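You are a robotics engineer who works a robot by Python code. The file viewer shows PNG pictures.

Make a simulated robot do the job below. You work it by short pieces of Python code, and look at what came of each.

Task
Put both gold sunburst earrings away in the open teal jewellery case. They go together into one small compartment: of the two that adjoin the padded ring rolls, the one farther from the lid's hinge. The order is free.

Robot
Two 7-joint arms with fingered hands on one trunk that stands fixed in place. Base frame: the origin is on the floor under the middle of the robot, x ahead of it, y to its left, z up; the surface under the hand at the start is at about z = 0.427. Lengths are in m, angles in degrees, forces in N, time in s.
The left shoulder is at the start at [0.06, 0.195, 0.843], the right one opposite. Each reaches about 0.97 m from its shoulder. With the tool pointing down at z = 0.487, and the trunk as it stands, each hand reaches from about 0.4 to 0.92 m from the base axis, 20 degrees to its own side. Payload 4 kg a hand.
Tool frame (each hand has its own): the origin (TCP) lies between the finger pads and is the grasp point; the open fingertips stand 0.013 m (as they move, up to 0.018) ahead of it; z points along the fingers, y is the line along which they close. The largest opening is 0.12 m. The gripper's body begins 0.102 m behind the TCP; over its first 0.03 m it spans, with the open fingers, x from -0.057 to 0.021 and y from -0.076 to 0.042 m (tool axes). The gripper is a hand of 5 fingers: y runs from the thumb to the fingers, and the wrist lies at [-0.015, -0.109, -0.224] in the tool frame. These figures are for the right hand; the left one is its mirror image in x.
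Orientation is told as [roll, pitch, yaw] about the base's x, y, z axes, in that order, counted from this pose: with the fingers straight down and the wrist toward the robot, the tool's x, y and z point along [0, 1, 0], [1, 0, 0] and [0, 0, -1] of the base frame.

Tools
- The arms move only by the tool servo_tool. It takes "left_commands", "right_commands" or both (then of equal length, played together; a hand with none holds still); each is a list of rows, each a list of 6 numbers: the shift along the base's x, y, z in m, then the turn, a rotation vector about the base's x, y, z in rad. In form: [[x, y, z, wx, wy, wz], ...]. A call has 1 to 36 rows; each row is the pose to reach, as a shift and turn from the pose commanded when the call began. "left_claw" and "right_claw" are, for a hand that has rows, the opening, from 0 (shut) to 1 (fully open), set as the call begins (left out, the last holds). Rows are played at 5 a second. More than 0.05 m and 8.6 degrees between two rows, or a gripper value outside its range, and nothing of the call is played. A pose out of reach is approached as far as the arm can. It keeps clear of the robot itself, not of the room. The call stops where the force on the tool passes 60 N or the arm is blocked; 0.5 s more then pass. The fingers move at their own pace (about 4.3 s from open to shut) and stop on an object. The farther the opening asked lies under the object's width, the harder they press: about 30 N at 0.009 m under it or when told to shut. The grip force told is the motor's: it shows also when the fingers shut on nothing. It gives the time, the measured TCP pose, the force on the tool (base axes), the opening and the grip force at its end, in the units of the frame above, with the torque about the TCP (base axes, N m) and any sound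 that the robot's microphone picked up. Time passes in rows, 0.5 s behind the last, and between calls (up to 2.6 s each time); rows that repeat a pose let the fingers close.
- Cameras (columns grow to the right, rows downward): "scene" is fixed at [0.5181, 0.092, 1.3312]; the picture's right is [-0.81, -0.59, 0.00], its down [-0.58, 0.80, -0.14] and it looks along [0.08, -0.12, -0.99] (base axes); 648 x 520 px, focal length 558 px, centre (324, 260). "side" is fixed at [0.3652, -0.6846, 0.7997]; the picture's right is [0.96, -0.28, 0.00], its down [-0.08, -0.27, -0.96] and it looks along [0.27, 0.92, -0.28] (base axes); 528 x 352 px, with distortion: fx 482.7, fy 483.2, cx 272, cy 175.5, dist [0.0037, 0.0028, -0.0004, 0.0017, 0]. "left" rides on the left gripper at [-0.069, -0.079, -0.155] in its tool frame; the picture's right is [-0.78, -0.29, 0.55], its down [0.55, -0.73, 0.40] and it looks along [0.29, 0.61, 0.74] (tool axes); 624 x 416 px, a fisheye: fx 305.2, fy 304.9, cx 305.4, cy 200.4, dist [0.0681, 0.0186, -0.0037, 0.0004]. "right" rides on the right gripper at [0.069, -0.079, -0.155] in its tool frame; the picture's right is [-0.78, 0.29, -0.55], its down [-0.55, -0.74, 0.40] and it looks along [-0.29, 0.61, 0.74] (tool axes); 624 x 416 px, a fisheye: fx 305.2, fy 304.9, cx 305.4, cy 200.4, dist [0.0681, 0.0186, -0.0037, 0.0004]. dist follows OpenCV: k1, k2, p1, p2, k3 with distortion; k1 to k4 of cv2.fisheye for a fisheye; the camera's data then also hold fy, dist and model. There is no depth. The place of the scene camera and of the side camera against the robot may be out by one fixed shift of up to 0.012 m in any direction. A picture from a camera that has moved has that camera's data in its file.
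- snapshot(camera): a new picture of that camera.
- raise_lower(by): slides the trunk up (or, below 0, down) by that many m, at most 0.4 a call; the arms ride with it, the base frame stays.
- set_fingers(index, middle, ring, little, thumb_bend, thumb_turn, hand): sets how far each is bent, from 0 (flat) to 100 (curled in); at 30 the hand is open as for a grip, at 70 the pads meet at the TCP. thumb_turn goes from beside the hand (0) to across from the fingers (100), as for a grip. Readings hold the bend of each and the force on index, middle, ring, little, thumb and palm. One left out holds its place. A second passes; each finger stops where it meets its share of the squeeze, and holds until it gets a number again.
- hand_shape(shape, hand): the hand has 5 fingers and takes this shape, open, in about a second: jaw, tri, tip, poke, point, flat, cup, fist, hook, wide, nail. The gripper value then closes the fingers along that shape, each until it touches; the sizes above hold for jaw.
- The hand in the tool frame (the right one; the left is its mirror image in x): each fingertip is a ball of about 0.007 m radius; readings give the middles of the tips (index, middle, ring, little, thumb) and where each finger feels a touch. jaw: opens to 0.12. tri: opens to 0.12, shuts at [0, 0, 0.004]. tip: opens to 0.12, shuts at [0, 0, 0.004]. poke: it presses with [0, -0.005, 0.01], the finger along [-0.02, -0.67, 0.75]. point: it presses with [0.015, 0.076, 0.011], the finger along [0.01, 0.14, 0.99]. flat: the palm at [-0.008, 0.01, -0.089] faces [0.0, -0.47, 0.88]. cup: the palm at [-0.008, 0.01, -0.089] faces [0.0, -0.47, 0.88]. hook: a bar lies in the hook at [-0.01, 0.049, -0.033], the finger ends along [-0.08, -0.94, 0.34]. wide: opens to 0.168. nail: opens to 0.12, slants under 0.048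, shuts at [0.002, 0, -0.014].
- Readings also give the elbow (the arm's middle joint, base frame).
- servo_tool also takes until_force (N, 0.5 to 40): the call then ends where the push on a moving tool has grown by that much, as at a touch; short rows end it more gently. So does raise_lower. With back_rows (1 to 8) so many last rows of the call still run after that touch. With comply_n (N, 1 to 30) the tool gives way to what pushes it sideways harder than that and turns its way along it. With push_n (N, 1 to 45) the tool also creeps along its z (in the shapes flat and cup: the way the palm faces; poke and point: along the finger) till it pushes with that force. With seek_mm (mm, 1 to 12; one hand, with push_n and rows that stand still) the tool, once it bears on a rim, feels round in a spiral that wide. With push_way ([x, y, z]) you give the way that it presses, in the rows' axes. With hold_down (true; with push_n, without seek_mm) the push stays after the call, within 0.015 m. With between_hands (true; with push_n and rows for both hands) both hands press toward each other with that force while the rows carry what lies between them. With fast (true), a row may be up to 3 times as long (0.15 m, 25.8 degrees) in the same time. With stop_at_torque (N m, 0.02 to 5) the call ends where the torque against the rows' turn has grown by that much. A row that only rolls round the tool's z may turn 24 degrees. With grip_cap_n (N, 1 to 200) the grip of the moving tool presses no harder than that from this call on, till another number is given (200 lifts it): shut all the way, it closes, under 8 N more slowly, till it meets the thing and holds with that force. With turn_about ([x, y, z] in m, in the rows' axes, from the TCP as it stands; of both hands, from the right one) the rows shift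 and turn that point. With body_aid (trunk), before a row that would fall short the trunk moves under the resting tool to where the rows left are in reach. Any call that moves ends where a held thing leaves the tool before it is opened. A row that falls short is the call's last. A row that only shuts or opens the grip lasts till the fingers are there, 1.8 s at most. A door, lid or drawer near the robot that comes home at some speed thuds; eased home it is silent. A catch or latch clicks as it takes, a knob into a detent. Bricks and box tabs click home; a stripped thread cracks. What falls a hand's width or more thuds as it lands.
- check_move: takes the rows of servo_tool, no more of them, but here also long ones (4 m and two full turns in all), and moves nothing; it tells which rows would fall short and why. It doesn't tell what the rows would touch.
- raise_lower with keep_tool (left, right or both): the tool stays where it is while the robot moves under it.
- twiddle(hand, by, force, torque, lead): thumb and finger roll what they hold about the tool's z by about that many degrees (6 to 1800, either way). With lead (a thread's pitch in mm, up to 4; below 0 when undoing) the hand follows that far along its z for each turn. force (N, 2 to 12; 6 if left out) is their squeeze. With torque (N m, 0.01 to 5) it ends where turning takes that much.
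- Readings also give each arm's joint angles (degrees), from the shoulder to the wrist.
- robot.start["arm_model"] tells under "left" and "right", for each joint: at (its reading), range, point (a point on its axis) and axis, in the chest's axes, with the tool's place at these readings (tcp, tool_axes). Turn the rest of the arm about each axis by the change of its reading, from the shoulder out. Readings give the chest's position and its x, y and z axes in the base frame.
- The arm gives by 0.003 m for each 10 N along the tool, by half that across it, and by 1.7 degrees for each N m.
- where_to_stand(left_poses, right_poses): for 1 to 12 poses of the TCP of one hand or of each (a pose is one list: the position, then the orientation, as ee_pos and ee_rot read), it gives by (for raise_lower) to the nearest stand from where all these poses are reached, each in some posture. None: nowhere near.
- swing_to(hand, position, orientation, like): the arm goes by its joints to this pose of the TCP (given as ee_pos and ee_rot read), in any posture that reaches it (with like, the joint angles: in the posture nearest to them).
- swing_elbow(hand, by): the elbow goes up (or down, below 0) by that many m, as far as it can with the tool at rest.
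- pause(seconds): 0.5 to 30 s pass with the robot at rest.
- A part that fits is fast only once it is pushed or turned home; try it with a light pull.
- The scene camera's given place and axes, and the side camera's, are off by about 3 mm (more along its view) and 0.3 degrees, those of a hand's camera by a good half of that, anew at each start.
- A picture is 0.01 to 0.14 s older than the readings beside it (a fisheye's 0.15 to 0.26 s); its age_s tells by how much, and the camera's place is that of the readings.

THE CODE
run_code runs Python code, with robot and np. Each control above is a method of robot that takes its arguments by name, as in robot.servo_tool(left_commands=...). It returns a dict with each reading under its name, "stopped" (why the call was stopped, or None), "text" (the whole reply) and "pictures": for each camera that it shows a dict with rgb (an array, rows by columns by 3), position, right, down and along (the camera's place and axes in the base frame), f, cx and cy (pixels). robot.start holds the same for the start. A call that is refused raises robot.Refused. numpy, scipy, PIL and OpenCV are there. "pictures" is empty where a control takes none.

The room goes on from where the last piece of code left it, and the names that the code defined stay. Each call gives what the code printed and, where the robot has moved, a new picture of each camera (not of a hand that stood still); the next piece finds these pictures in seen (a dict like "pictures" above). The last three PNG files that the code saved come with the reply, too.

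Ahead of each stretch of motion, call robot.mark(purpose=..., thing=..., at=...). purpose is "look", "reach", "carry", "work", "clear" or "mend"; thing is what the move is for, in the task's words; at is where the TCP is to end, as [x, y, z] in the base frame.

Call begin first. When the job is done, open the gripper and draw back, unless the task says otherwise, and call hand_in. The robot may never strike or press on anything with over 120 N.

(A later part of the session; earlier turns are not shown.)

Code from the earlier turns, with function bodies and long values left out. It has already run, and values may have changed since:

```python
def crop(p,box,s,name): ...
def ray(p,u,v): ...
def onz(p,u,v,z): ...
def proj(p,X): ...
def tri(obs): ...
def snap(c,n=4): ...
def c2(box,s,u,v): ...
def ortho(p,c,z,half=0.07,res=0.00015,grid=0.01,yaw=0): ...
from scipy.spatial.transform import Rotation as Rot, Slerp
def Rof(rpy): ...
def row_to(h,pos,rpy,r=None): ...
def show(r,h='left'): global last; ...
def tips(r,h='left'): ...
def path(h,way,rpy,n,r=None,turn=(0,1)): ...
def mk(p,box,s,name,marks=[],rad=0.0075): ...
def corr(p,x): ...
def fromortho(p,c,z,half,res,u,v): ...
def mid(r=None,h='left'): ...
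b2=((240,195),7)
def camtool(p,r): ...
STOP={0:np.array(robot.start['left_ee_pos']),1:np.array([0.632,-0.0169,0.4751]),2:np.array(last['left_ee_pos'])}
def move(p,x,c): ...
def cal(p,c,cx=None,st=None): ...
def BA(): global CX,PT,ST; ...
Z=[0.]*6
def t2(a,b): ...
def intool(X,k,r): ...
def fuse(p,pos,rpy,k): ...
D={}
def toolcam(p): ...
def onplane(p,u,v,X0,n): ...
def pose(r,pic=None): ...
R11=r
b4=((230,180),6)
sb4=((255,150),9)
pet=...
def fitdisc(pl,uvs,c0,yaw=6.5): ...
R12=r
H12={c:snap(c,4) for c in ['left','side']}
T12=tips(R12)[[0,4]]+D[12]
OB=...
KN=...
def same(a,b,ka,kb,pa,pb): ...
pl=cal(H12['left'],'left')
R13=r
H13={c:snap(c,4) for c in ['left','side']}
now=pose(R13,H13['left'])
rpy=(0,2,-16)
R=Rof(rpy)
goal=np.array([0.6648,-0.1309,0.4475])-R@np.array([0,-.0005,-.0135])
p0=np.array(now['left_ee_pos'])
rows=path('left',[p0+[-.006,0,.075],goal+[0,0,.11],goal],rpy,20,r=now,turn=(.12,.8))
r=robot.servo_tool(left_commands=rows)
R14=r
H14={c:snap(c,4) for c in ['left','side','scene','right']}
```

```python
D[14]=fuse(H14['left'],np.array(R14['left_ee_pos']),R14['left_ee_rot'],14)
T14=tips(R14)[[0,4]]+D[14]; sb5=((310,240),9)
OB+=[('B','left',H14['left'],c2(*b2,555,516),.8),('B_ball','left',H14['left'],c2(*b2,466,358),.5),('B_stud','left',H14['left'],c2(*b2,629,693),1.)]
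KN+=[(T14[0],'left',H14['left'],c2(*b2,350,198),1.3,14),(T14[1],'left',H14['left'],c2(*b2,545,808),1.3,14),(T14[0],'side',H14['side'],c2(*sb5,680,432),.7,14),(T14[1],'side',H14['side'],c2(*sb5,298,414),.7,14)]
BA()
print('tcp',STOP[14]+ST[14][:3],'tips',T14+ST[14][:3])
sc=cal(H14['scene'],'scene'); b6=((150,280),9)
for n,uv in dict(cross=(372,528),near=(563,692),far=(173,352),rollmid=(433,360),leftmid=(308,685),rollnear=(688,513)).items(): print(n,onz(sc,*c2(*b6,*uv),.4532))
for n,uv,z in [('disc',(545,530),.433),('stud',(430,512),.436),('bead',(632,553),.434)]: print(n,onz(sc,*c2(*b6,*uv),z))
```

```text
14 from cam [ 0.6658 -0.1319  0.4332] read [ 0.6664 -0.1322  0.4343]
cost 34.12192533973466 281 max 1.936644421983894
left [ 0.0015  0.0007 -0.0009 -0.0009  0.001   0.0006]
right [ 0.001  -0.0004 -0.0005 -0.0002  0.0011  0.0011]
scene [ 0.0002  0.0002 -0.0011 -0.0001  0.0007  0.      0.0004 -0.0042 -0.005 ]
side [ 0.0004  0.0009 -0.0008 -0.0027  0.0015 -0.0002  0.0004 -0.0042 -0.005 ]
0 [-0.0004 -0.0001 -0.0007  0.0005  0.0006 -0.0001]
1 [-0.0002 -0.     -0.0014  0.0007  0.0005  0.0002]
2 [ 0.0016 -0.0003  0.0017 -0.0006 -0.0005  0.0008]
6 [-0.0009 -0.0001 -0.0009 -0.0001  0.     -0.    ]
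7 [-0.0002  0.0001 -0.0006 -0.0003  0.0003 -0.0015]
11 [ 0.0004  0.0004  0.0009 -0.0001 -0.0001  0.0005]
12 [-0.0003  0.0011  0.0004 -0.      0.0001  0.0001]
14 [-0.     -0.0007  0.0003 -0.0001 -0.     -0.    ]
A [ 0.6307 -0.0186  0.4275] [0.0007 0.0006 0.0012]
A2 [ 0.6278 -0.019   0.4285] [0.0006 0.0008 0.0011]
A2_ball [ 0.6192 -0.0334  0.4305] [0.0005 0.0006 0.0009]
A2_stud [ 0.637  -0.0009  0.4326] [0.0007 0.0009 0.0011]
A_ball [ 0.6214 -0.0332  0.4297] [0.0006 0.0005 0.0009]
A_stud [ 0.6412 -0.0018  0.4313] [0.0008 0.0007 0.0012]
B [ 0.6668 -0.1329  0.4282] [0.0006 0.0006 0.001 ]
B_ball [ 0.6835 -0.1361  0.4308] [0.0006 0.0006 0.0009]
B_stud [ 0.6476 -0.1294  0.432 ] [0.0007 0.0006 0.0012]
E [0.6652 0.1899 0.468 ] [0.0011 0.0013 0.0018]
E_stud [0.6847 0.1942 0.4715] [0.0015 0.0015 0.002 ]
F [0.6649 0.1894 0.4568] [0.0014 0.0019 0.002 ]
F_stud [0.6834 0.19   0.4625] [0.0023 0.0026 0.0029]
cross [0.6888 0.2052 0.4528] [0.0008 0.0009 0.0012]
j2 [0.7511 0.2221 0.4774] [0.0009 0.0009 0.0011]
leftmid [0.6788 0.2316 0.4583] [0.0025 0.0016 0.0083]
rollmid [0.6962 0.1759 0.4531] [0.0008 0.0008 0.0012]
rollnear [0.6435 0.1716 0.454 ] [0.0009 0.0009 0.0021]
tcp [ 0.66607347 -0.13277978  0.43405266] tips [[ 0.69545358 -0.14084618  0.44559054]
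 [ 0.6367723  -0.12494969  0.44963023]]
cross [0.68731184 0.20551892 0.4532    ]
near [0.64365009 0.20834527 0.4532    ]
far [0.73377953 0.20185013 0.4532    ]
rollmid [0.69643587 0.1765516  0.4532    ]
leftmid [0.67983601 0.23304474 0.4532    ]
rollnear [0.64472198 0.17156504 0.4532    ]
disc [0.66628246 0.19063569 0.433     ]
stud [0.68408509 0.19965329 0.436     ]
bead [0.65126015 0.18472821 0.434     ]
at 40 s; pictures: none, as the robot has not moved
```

```python
robot.mark(purpose='reach',thing='second gold sunburst earring',at=[0.6647,-0.1307,0.422])
d=np.array([-.0013,.0021,-.0075]); rv=Rot.from_matrix(Rof((0,1.2,-16))@Rof(R14['left_ee_rot']).T).as_rotvec()
rows=[[float(x) for x in [*(d*np.array([a,a,b])),*(rv*a)]] for a,b in [(.5,.3),(.9,.75),(1,1)]]
r=robot.servo_tool(left_commands=rows)
r=robot.servo_tool(left_commands=[Z]*6,push_n=3); show(r); R15=r
H15={c:snap(c,3) for c in ['left','side']}
mk(H15['left'],(240,195,380,345),7,'a.png')
mk(H15['side'],(310,240,420,320),9,'b.png')
```

```text
stopped None t 42.5
  ee_pos [0.6659, -0.1282, 0.4216]
  ee_rot [0.0, 1.1, -16.1]
  contact_force [-1.0, -0.8, 3.7]
  grip_width 0.0441
  gripper_force 0.0
  bend [63.0, 93.0, 95.0, 96.0, 43.0, 100.0]
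  finger forces [1.3, 0.1, 0.1, 0.0, 1.7, 0.0]
  fingertips [[-0.0001, 0.0288, -0.0141], [0.0085, -0.008, -0.0559], [0.0248, -0.0096, -0.066], [0.0374, -0.0112, -0.0732], [-0.0006, -0.0309, -0.0144]]
  joint angles [-48.3, 90.0, -31.8, 74.4, 0.7, -0.8, 30.1]
  elbow [0.31, -0.0501, 0.8989]
  | left_touch: [[-0.0027, 0.0249, -0.0056], -, -, -, [0.0039, -0.0259, -0.0052]]
  | left joints allow a turn about the tool's z of: [90.0, -80.0]
  tips base [[0.6938, -0.1364, 0.4351], [0.6616, -0.1181, 0.4776], [0.6648, -0.1021, 0.4878], [0.6669, -0.0896, 0.495], [0.6363, -0.1203, 0.4366]]
at 43 s; pictures: scene, left, side, a.png, b.png
```

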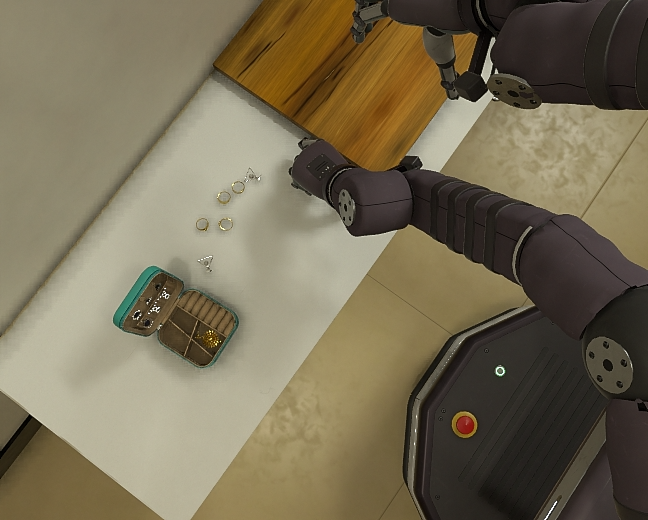

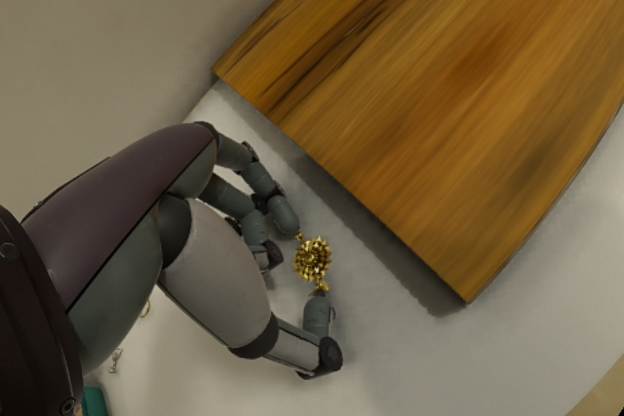

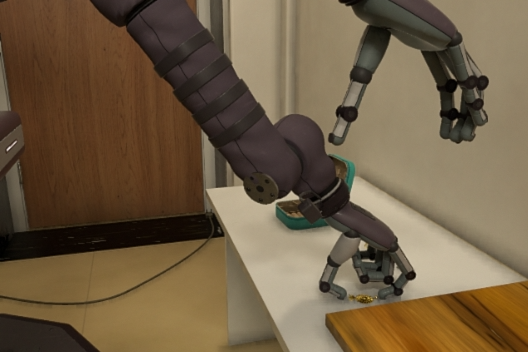

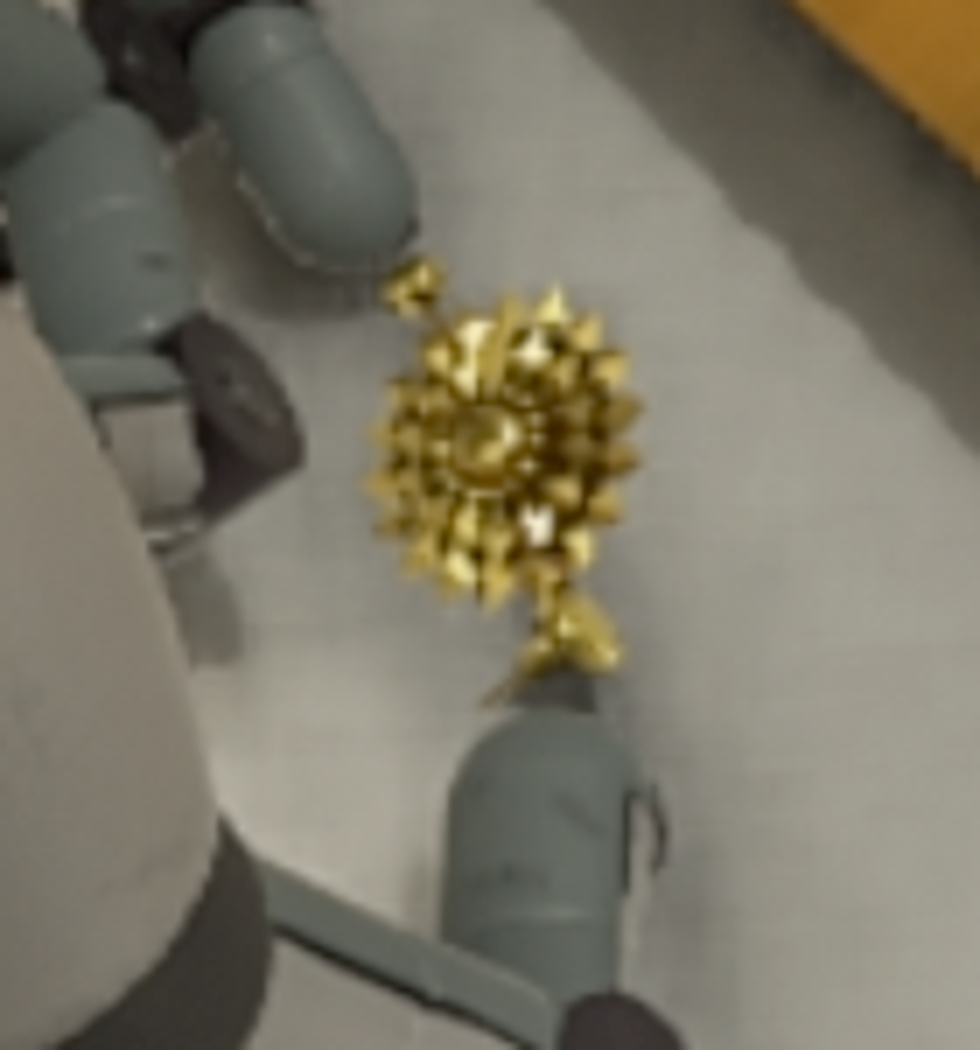

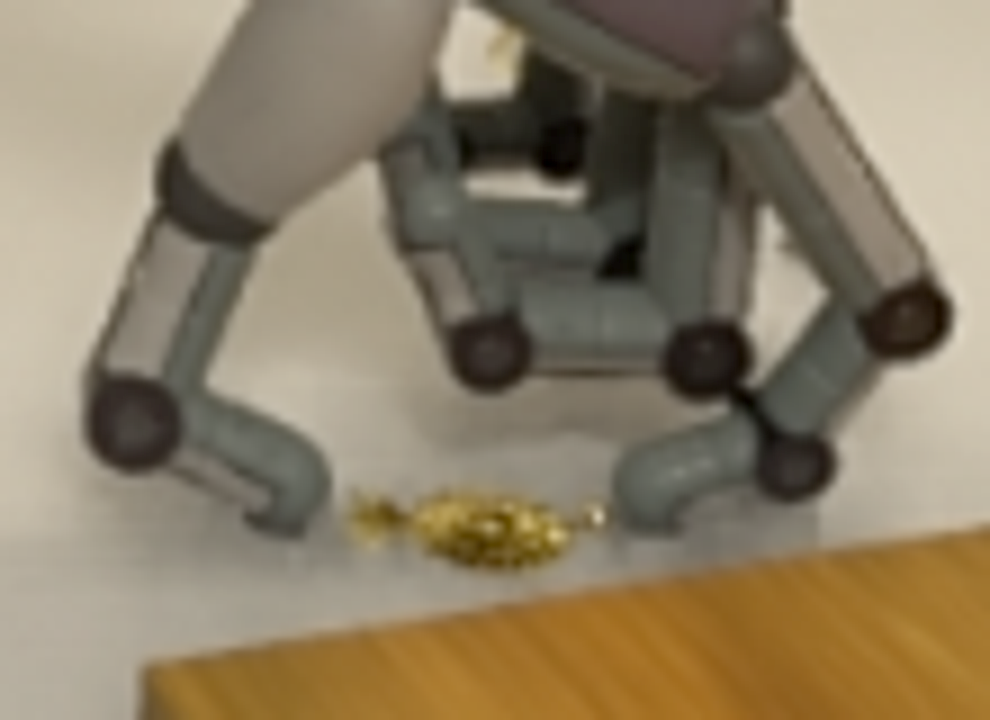

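```python
tc=toolcam(H15['left'])
bl=onz(tc,*c2(*b2,415,286),-.0094); st=onz(tc,*c2(*b2,583,635),-.0100); ix=onz(tc,*c2(*b2,350,201),-.0137)
print(bl,st,ix,onz(tc,*c2(*b2,545,805),-.0143))
if abs(bl[0]-ix[0])<.0025:
    r=robot.servo_tool(left_commands=[Z]*5,left_claw=0.24,grip_cap_n=4,push_n=2.5); show(r)
    H16={c:snap(c,3) for c in ['left','side']}
    mk(H16['left'],(240,195,380,345),7,'a.png')
    mk(H16['side'],(310,240,420,320),9,'b.png')
```

```text
[-0.00147755  0.01955919 -0.0094    ] [-0.00543677 -0.01758662 -0.01      ] [-0.00021257  0.02818047 -0.0137    ] [ 0.00039286 -0.0301382  -0.0143    ]
stopped None t 44.1
  ee_pos [0.6653, -0.1276, 0.4222]
  ee_rot [0.1, 1.1, -16.1]
  contact_force [0.5, -0.3, 2.0]
  grip_width 0.0362
  gripper_force 3.6
  bend [68.0, 98.0, 100.0, 100.0, 46.0, 100.0]
  finger forces [3.5, 0.0, 0.1, 0.1, 3.7, 0.0]
  fingertips [[-0.0015, 0.0237, -0.0145], [0.0083, -0.0062, -0.0661], [0.0232, -0.0091, -0.074], [0.0375, -0.0077, -0.081], [0.0001, -0.0253, -0.0152]]
  joint angles [-48.4, 89.9, -31.7, 74.4, 0.7, -0.8, 30.1]
  elbow [0.31, -0.0501, 0.8989]
  | left_touch: [[-0.002, 0.0207, -0.01], -, -, -, [-0.0009, -0.02, -0.0112]]
  | left joints allow a turn about the tool's z of: [90.0, -80.0]
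  tips base [[0.6879, -0.1357, 0.4362], [0.6628, -0.1184, 0.4884], [0.6643, -0.1033, 0.4964], [0.6698, -0.09, 0.5034], [0.6413, -0.1206, 0.4379]]
at 44 s; pictures: scene, left, side, a.png, b.png
```

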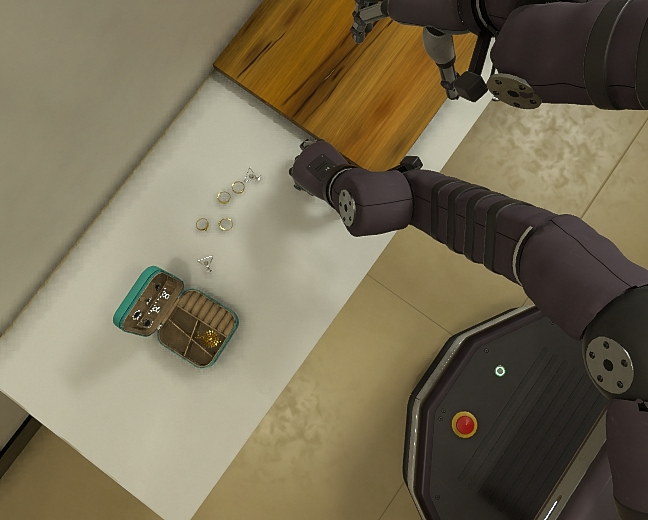

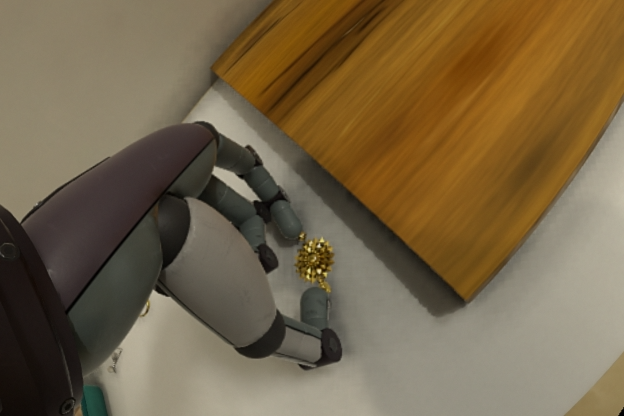

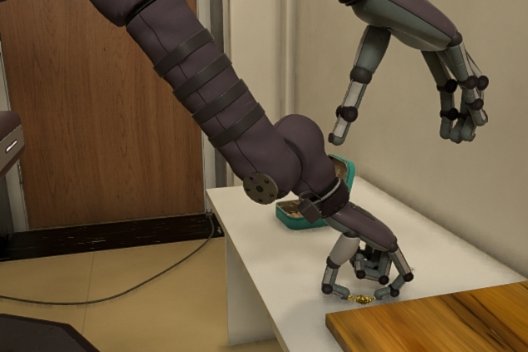

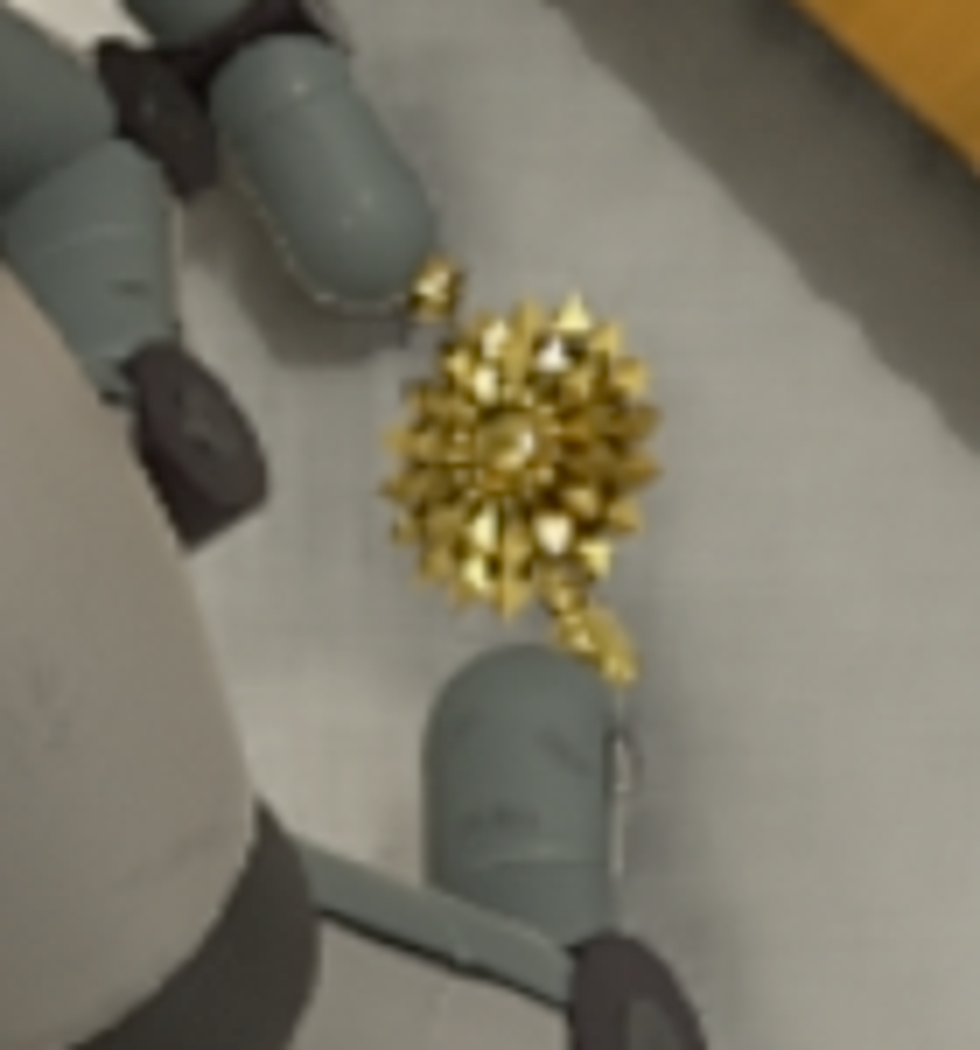

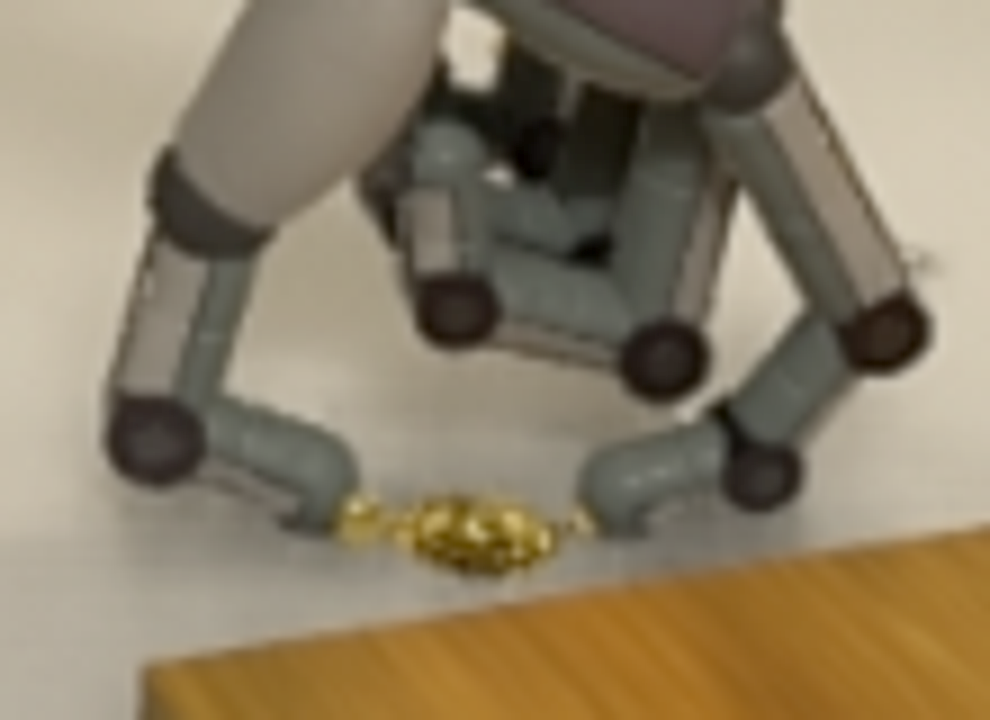

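```python
robot.mark(purpose='carry',thing='second gold sunburst earring',at=[0.667,0.194,0.454])
r=robot.servo_tool(left_commands=[[0,0,z,0,0,0] for z in (.004,.011,.019,.027)]); show(r); R17=r
H17={c:snap(c,3) for c in ['left','side']}
mk(H17['left'],(240,195,380,345),7,'a.png')
mk(H17['side'],(310,240,420,320),9,'b.png')
```

```text
stopped None t 45.4
  ee_pos [0.664, -0.1281, 0.4466]
  ee_rot [0.0, 1.1, -16.1]
  contact_force [-0.5, 0.3, 0.3]
  grip_width 0.0309
  gripper_force 2.8
  bend [69.0, 97.0, 99.0, 100.0, 47.0, 100.0]
  finger forces [2.8, 0.1, 0.0, 0.0, 2.7, 0.1]
  fingertips [[0.0005, 0.0217, -0.0125], [0.0075, -0.0062, -0.0645], [0.024, -0.0086, -0.0735], [0.037, -0.0094, -0.0796], [-0.0001, -0.024, -0.0144]]
  joint angles [-49.4, 86.3, -31.5, 77.1, 0.5, 0.2, 29.2]
  elbow [0.3041, -0.048, 0.9202]
  | left_touch: [[-0.0012, 0.0183, -0.0077], -, -, -, [-0.0052, -0.0201, -0.0065]]
  | left joints allow a turn about the tool's z of: [90.0, -50.0]
  tips base [[0.6852, -0.1337, 0.4587], [0.6613, -0.1195, 0.5112], [0.6638, -0.103, 0.5203], [0.6667, -0.0904, 0.5264], [0.6412, -0.1216, 0.4615]]
at 45 s; pictures: scene, left, side, a.png, b.png
```

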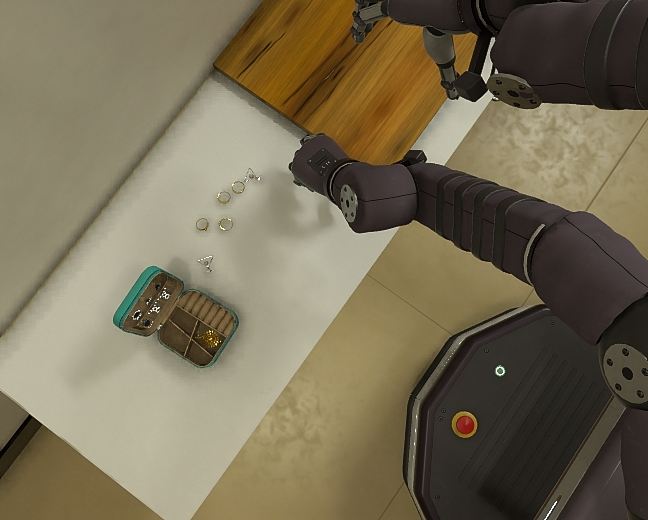

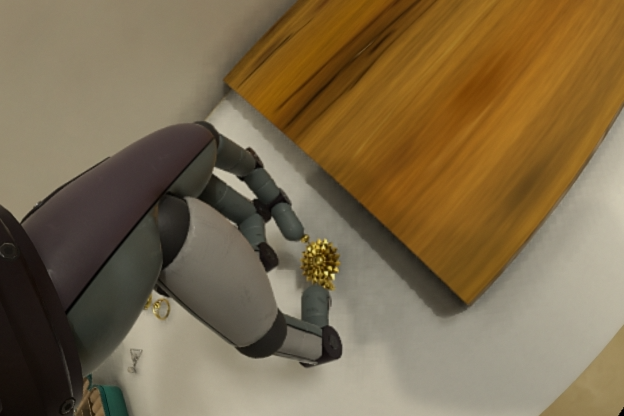

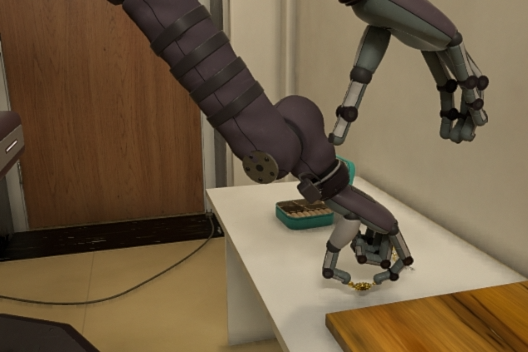

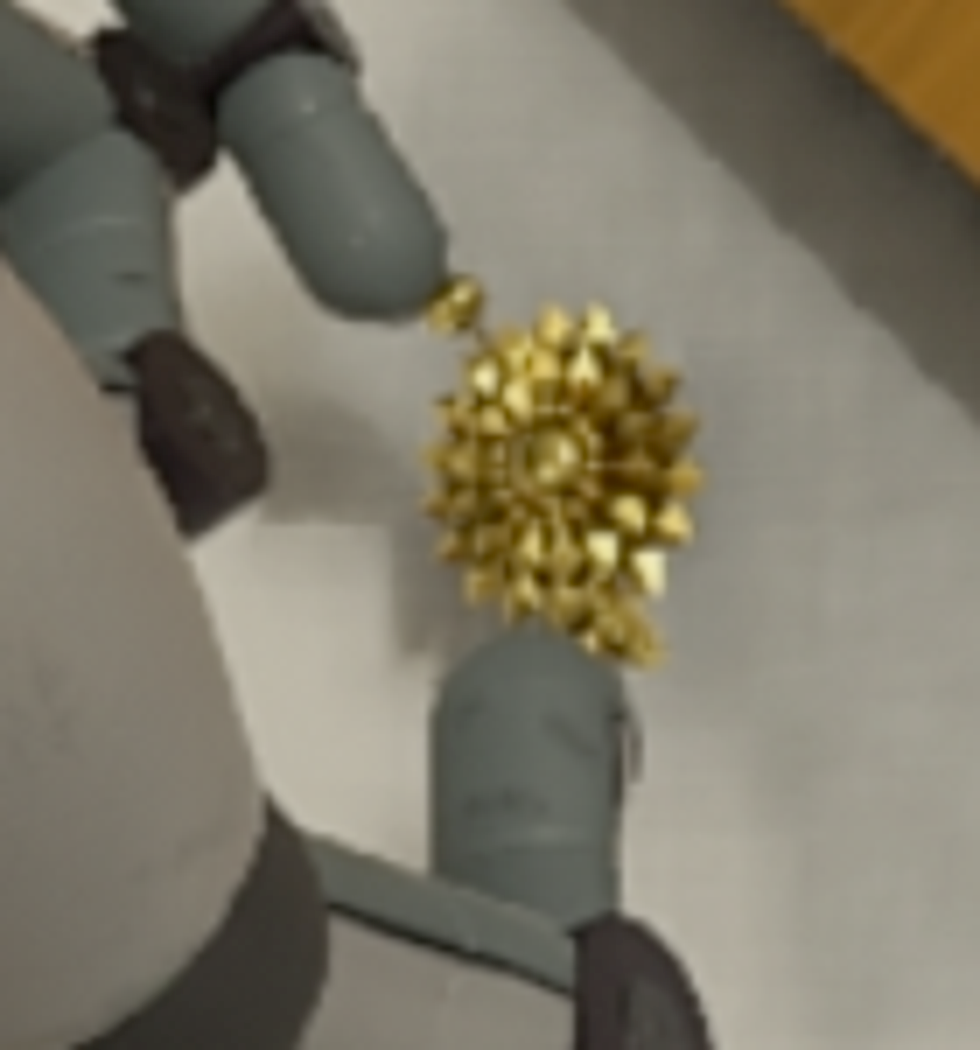

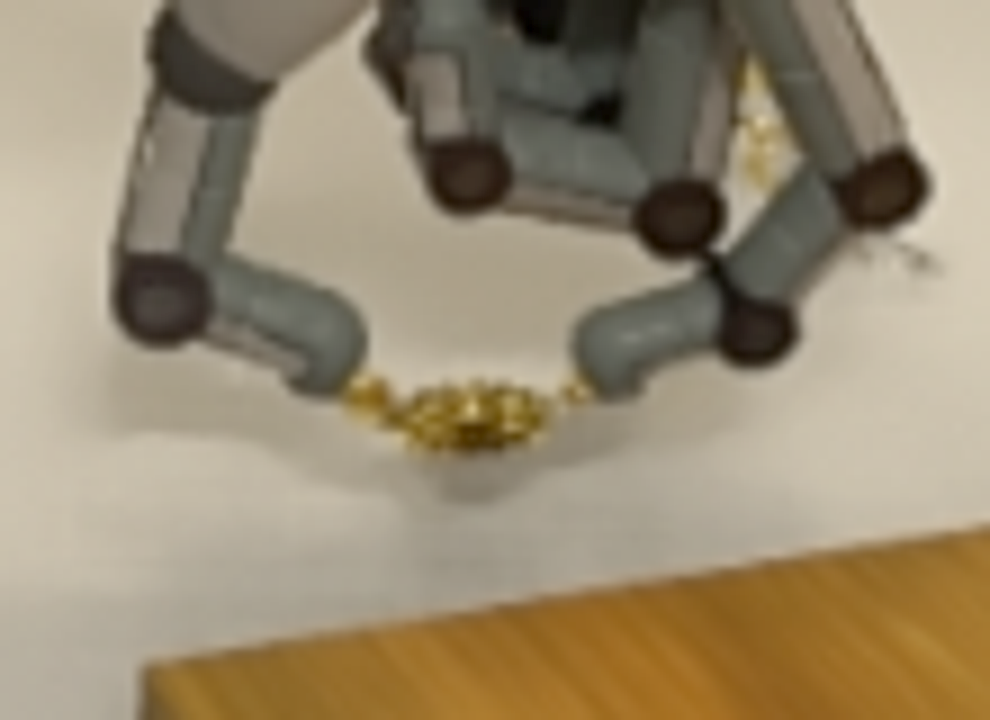

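```python
D[17]=fuse(H17['left'],np.array(R17['left_ee_pos']),R17['left_ee_rot'],17)
T17=tips(R17)[[0,4]]+D[17]
OB+=[('G','left',H17['left'],c2(*b2,564,466),.8),('G_ball','left',H17['left'],c2(*b2,457,304),.5),('G_stud','left',H17['left'],c2(*b2,626,631),1.),
('G','side',H17['side'],c2(*sb5,475,418),.6),('G_ball','side',H17['side'],c2(*sb5,578,392),.5),('G_stud','side',H17['side'],c2(*sb5,368,399),.6)]
KN+=[(T17[0],'left',H17['left'],c2(*b2,378,256),1.3,17),(T17[1],'left',H17['left'],c2(*b2,530,728),1.3,17),(T17[0],'side',H17['side'],c2(*sb5,613,348),.7,17),(T17[1],'side',H17['side'],c2(*sb5,318,340),.7,17)]
import io,contextlib
with contextlib.redirect_stdout(io.StringIO()): BA()
for n in ['G','G_ball','G_stud']: print(n,PT[n],intool(PT[n],17,R17))
q=snap('left',3); mk(q,(270,215,360,315),10,'a.png')
print(np.abs(q['rgb'][230:295,295:345].astype(float)-H17['left']['rgb'][230:295,295:345]).mean())
```

```text
17 from cam [ 0.663  -0.1296  0.4482] read [ 0.664  -0.1281  0.4466]
G [ 0.66163736 -0.13502057  0.45071903] [-0.0062 -0.0003 -0.0036]
G_ball [ 0.67867035 -0.13746038  0.45434582] [-0.0038  0.0166 -0.0076]
G_stud [ 0.64443423 -0.13172546  0.45493019] [-0.0078 -0.0179 -0.0075]
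3.6345641025641027
at 45 s; pictures: a.png
```

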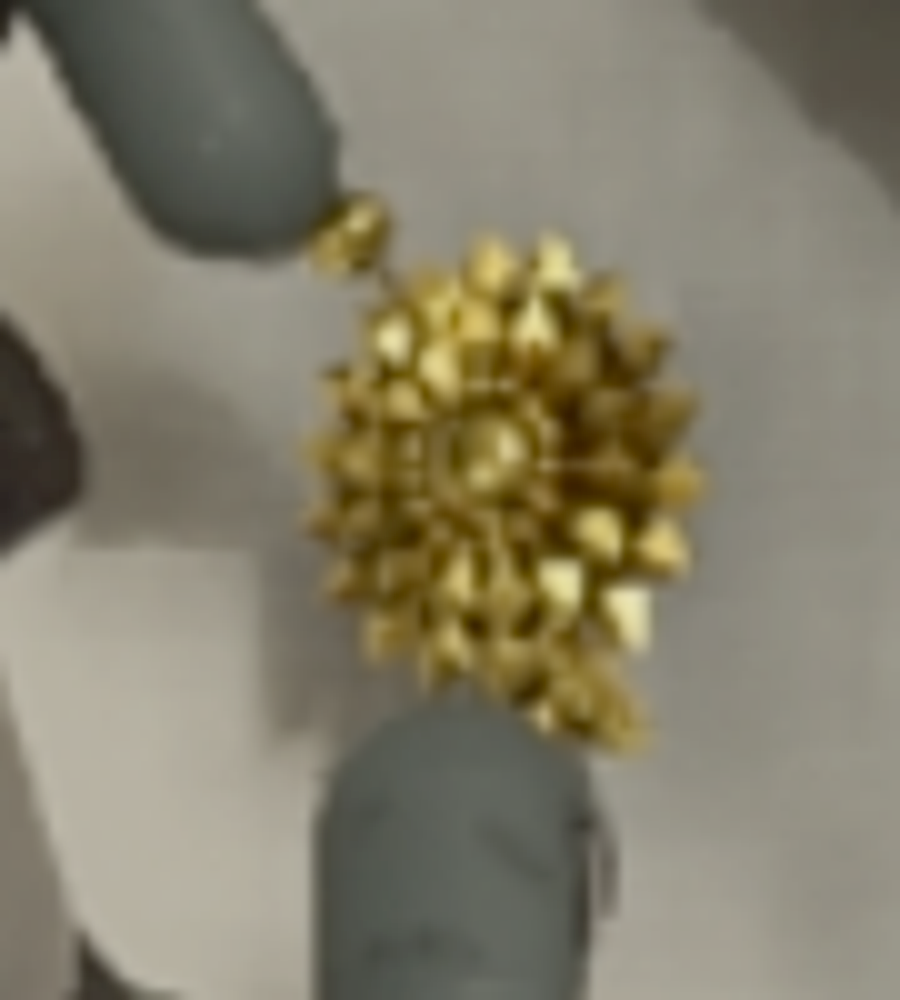

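```python
now=dict(left_ee_pos=STOP[17]+ST[17][:3],left_ee_rot=R17['left_ee_rot'])
robot.mark(purpose='carry',thing='second gold sunburst earring',at=[0.669,0.195,0.454])
rows=path('left',[(0.664,-0.03,0.475),(0.667,0.195,0.505),(0.669,0.195,0.463)],(3,1,-8),20,r=now,turn=(0,.9))
r=robot.servo_tool(left_commands=rows); show(r); R18=r
H18={c:snap(c,4) for c in ['left','side']}
mk(H18['left'],(230,180,400,350),6,'a.png')
mk(H18['side'],(255,150,365,235),9,'b.png')
```

```text
stopped None t 49.7
  ee_pos [0.6693, 0.1965, 0.4633]
  ee_rot [3.2, 0.8, -8.2]
  contact_force [0.9, 0.6, -0.3]
  grip_width 0.0306
  gripper_force 2.4
  bend [69.0, 97.0, 99.0, 100.0, 47.0, 100.0]
  finger forces [3.1, 0.0, 0.0, 0.0, 3.1, 0.0]
  fingertips [[0.0005, 0.0217, -0.0125], [0.0075, -0.0062, -0.0645], [0.0243, -0.008, -0.0722], [0.037, -0.0094, -0.0796], [-0.0001, -0.024, -0.0144]]
  joint angles [-22.1, 65.1, -30.3, 100.2, -14.1, -15.9, 15.3]
  elbow [0.375, 0.1344, 0.9937]
  | left_touch: [[-0.0023, 0.018, -0.007], -, -, -, [-0.0036, -0.0198, -0.0067]]
  | left joints allow a turn about the tool's z of: [30.0, -150.0]
  tips base [[0.6909, 0.1932, 0.4755], [0.6646, 0.2011, 0.5282], [0.6653, 0.2175, 0.5368], [0.6658, 0.2298, 0.545], [0.6456, 0.199, 0.478]]
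at 50 s; pictures: scene, left, side, a.png, b.png
```

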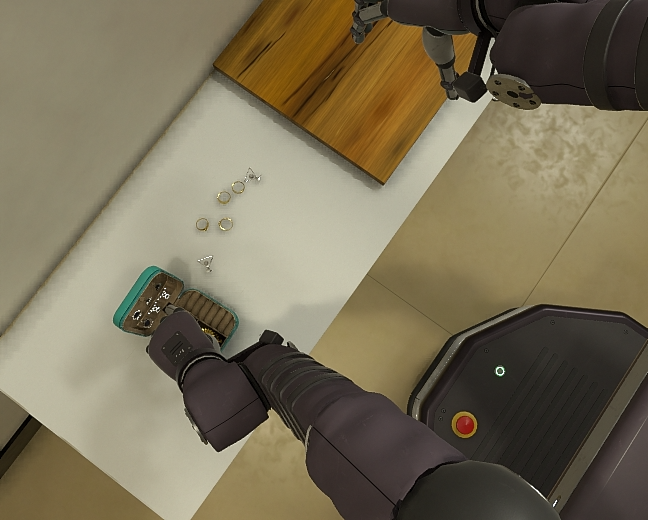

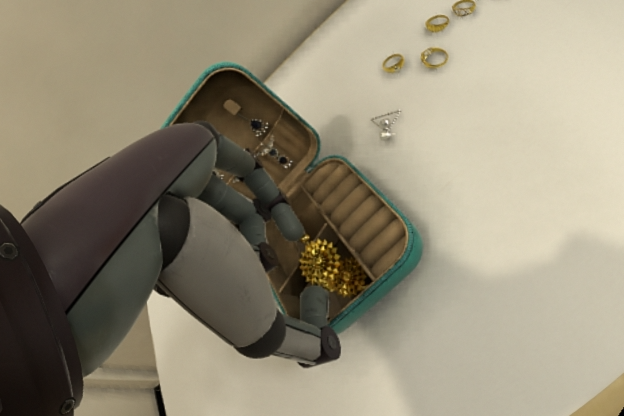

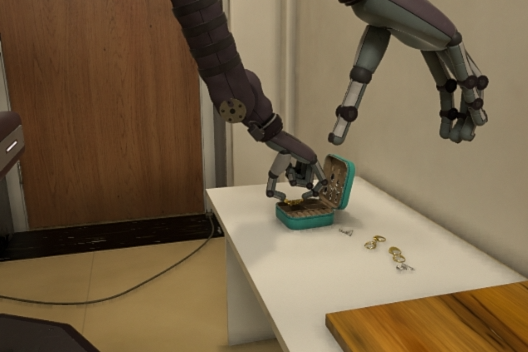

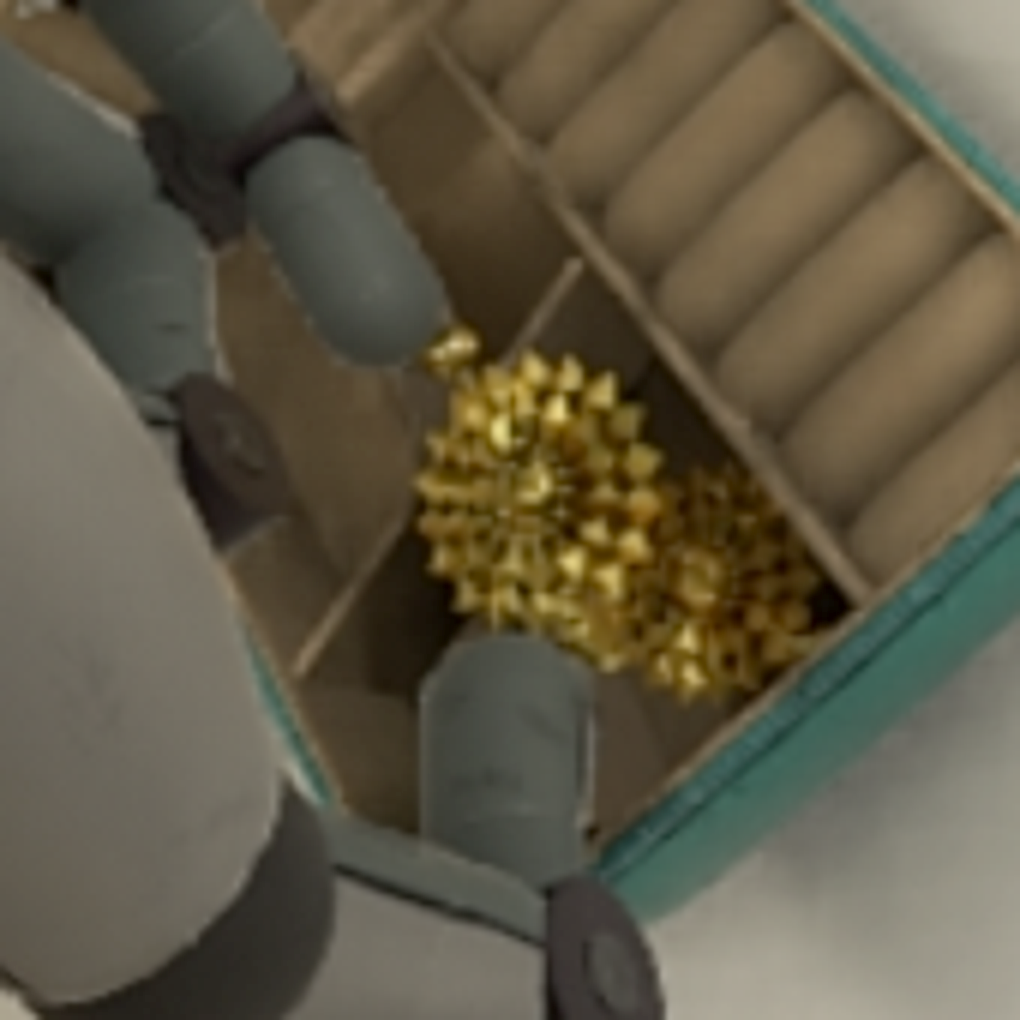

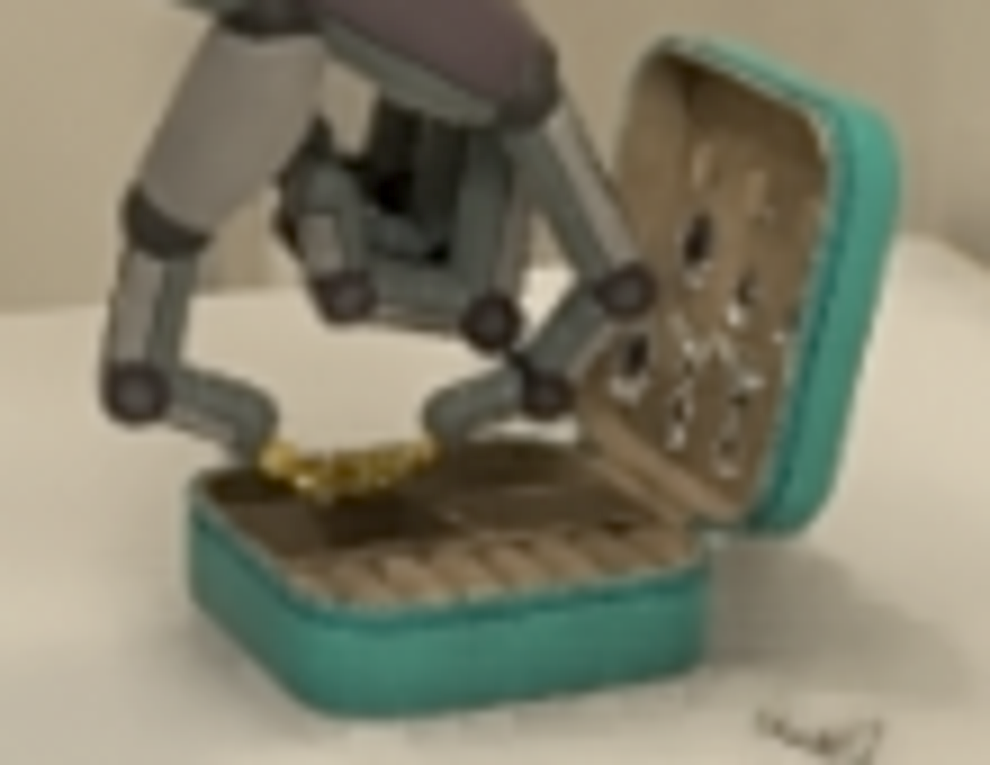

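```python
D[18]=fuse(H18['left'],np.array(R18['left_ee_pos']),R18['left_ee_rot'],18)
T18=tips(R18)[[0,4]]+D[18]
OB+=[('rollmid','left',H18['left'],c2(*b4,590,244),1.),('rollnear','left',H18['left'],c2(*b4,868,603),.8),('leftmid','left',H18['left'],c2(*b4,297,675),1.2),
('K','left',H18['left'],c2(*b4,539,491),.8),('K_ball','left',H18['left'],c2(*b4,453,351),.5),('K_stud','left',H18['left'],c2(*b4,596,636),1.5),
('K','side',H18['side'],c2(*sb4,356,472),.7),('K_ball','side',H18['side'],c2(*sb4,426,456),.6),('K_stud','side',H18['side'],c2(*sb4,280,458),.6)]
KN+=[(T18[0],'left',H18['left'],c2(*b4,385,309),1.3,18),(T18[1],'left',H18['left'],c2(*b4,508,716),1.3,18),(T18[0],'side',H18['side'],c2(*sb4,450,420),.7,18),(T18[1],'side',H18['side'],c2(*sb4,242,416),.7,18)]
with contextlib.redirect_stdout(io.StringIO()): BA()
for n in ['K','K_ball','K_stud','rollmid','rollnear','cross','leftmid']: print(n,PT[n].round(4),intool(PT[n],18,R18))
print('tcp',STOP[18]+ST[18][:3],'tips',T18+ST[18][:3])
pl=cal(H18['left'],'left')
fitdisc(pl,[c2(*b4,*q) for q in [(530,352),(573,356),(612,372),(645,406),(660,458),(658,503),(650,552),(622,592),(495,625),(457,611),(431,572),(420,530),(417,485),(428,440)]],PT['K'],yaw=0)
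```

```text
18 from cam [0.6684 0.196  0.4633] read [0.6693 0.1965 0.4633]
K [0.6696 0.1906 0.4656] [-0.0051  0.0004 -0.0024]
K_ball [0.6872 0.19   0.4686] [-0.003   0.0178 -0.0055]
K_stud [0.6511 0.1907 0.4706] [-0.0074 -0.0179 -0.0073]
rollmid [0.696  0.176  0.4532] [-0.0165  0.0288  0.009 ]
rollnear [0.6433 0.1719 0.4538] [-0.0281 -0.0228  0.0085]
cross [0.6885 0.2055 0.4527] [0.0115 0.0172 0.0112]
leftmid [0.6793 0.2327 0.4538] [0.0372 0.0042 0.0118]
tcp [0.66992073 0.19587296 0.46350769] tips [[0.69154132 0.19255679 0.47571191]
 [0.64623814 0.19837267 0.47821335]]
[-0.0612 -5.3064  0.6698  0.1911  0.0143] 0.35124960408991507
[-0.0612 -5.3064  0.6698  0.1911  0.0143] 0.351249604084318
at 50 s; pictures: none, as the robot has not moved
```

```python
d=np.array([-.0012,-.0007,-.0113])
rows=[[float(x) for x in [*(d*np.array([a,a,b])),0,0,0]] for a,b in [(.4,.2),(.8,.55),(1,.85),(1,1)]]
r=robot.servo_tool(left_commands=rows,until_force=3); show(r); R19=r
H19={c:snap(c,4) for c in ['left','side']}
mk(H19['left'],(230,180,400,350),6,'a.png')
mk(H19['side'],(255,150,365,235),9,'b.png')
```

```text
stopped None t 50.8
  ee_pos [0.6684, 0.1956, 0.4525]
  ee_rot [3.2, 0.9, -8.2]
  contact_force [-0.2, -0.1, -0.5]
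  grip_width 0.0306
  gripper_force 3.2
  bend [69.0, 97.0, 99.0, 100.0, 47.0, 100.0]
  finger forces [3.1, 0.1, 0.1, 0.0, 3.0, 0.0]
  fingertips [[0.0005, 0.0217, -0.0125], [0.0075, -0.0062, -0.0645], [0.0243, -0.008, -0.0722], [0.037, -0.0094, -0.0796], [-0.0001, -0.024, -0.0144]]
  joint angles [-21.6, 66.7, -30.2, 99.4, -13.5, -16.8, 15.2]
  elbow [0.381, 0.1332, 0.9812]
  | left_touch: [[-0.0021, 0.0184, -0.0063], -, -, -, [-0.0045, -0.0201, -0.006]]
  | left joints allow a turn about the tool's z of: [30.0, -140.0]
  tips base [[0.69, 0.1923, 0.4647], [0.6638, 0.2002, 0.5174], [0.6645, 0.2166, 0.5261], [0.665, 0.2289, 0.5342], [0.6447, 0.1981, 0.4672]]
at 51 s; pictures: scene, left, side, a.png, b.png
```

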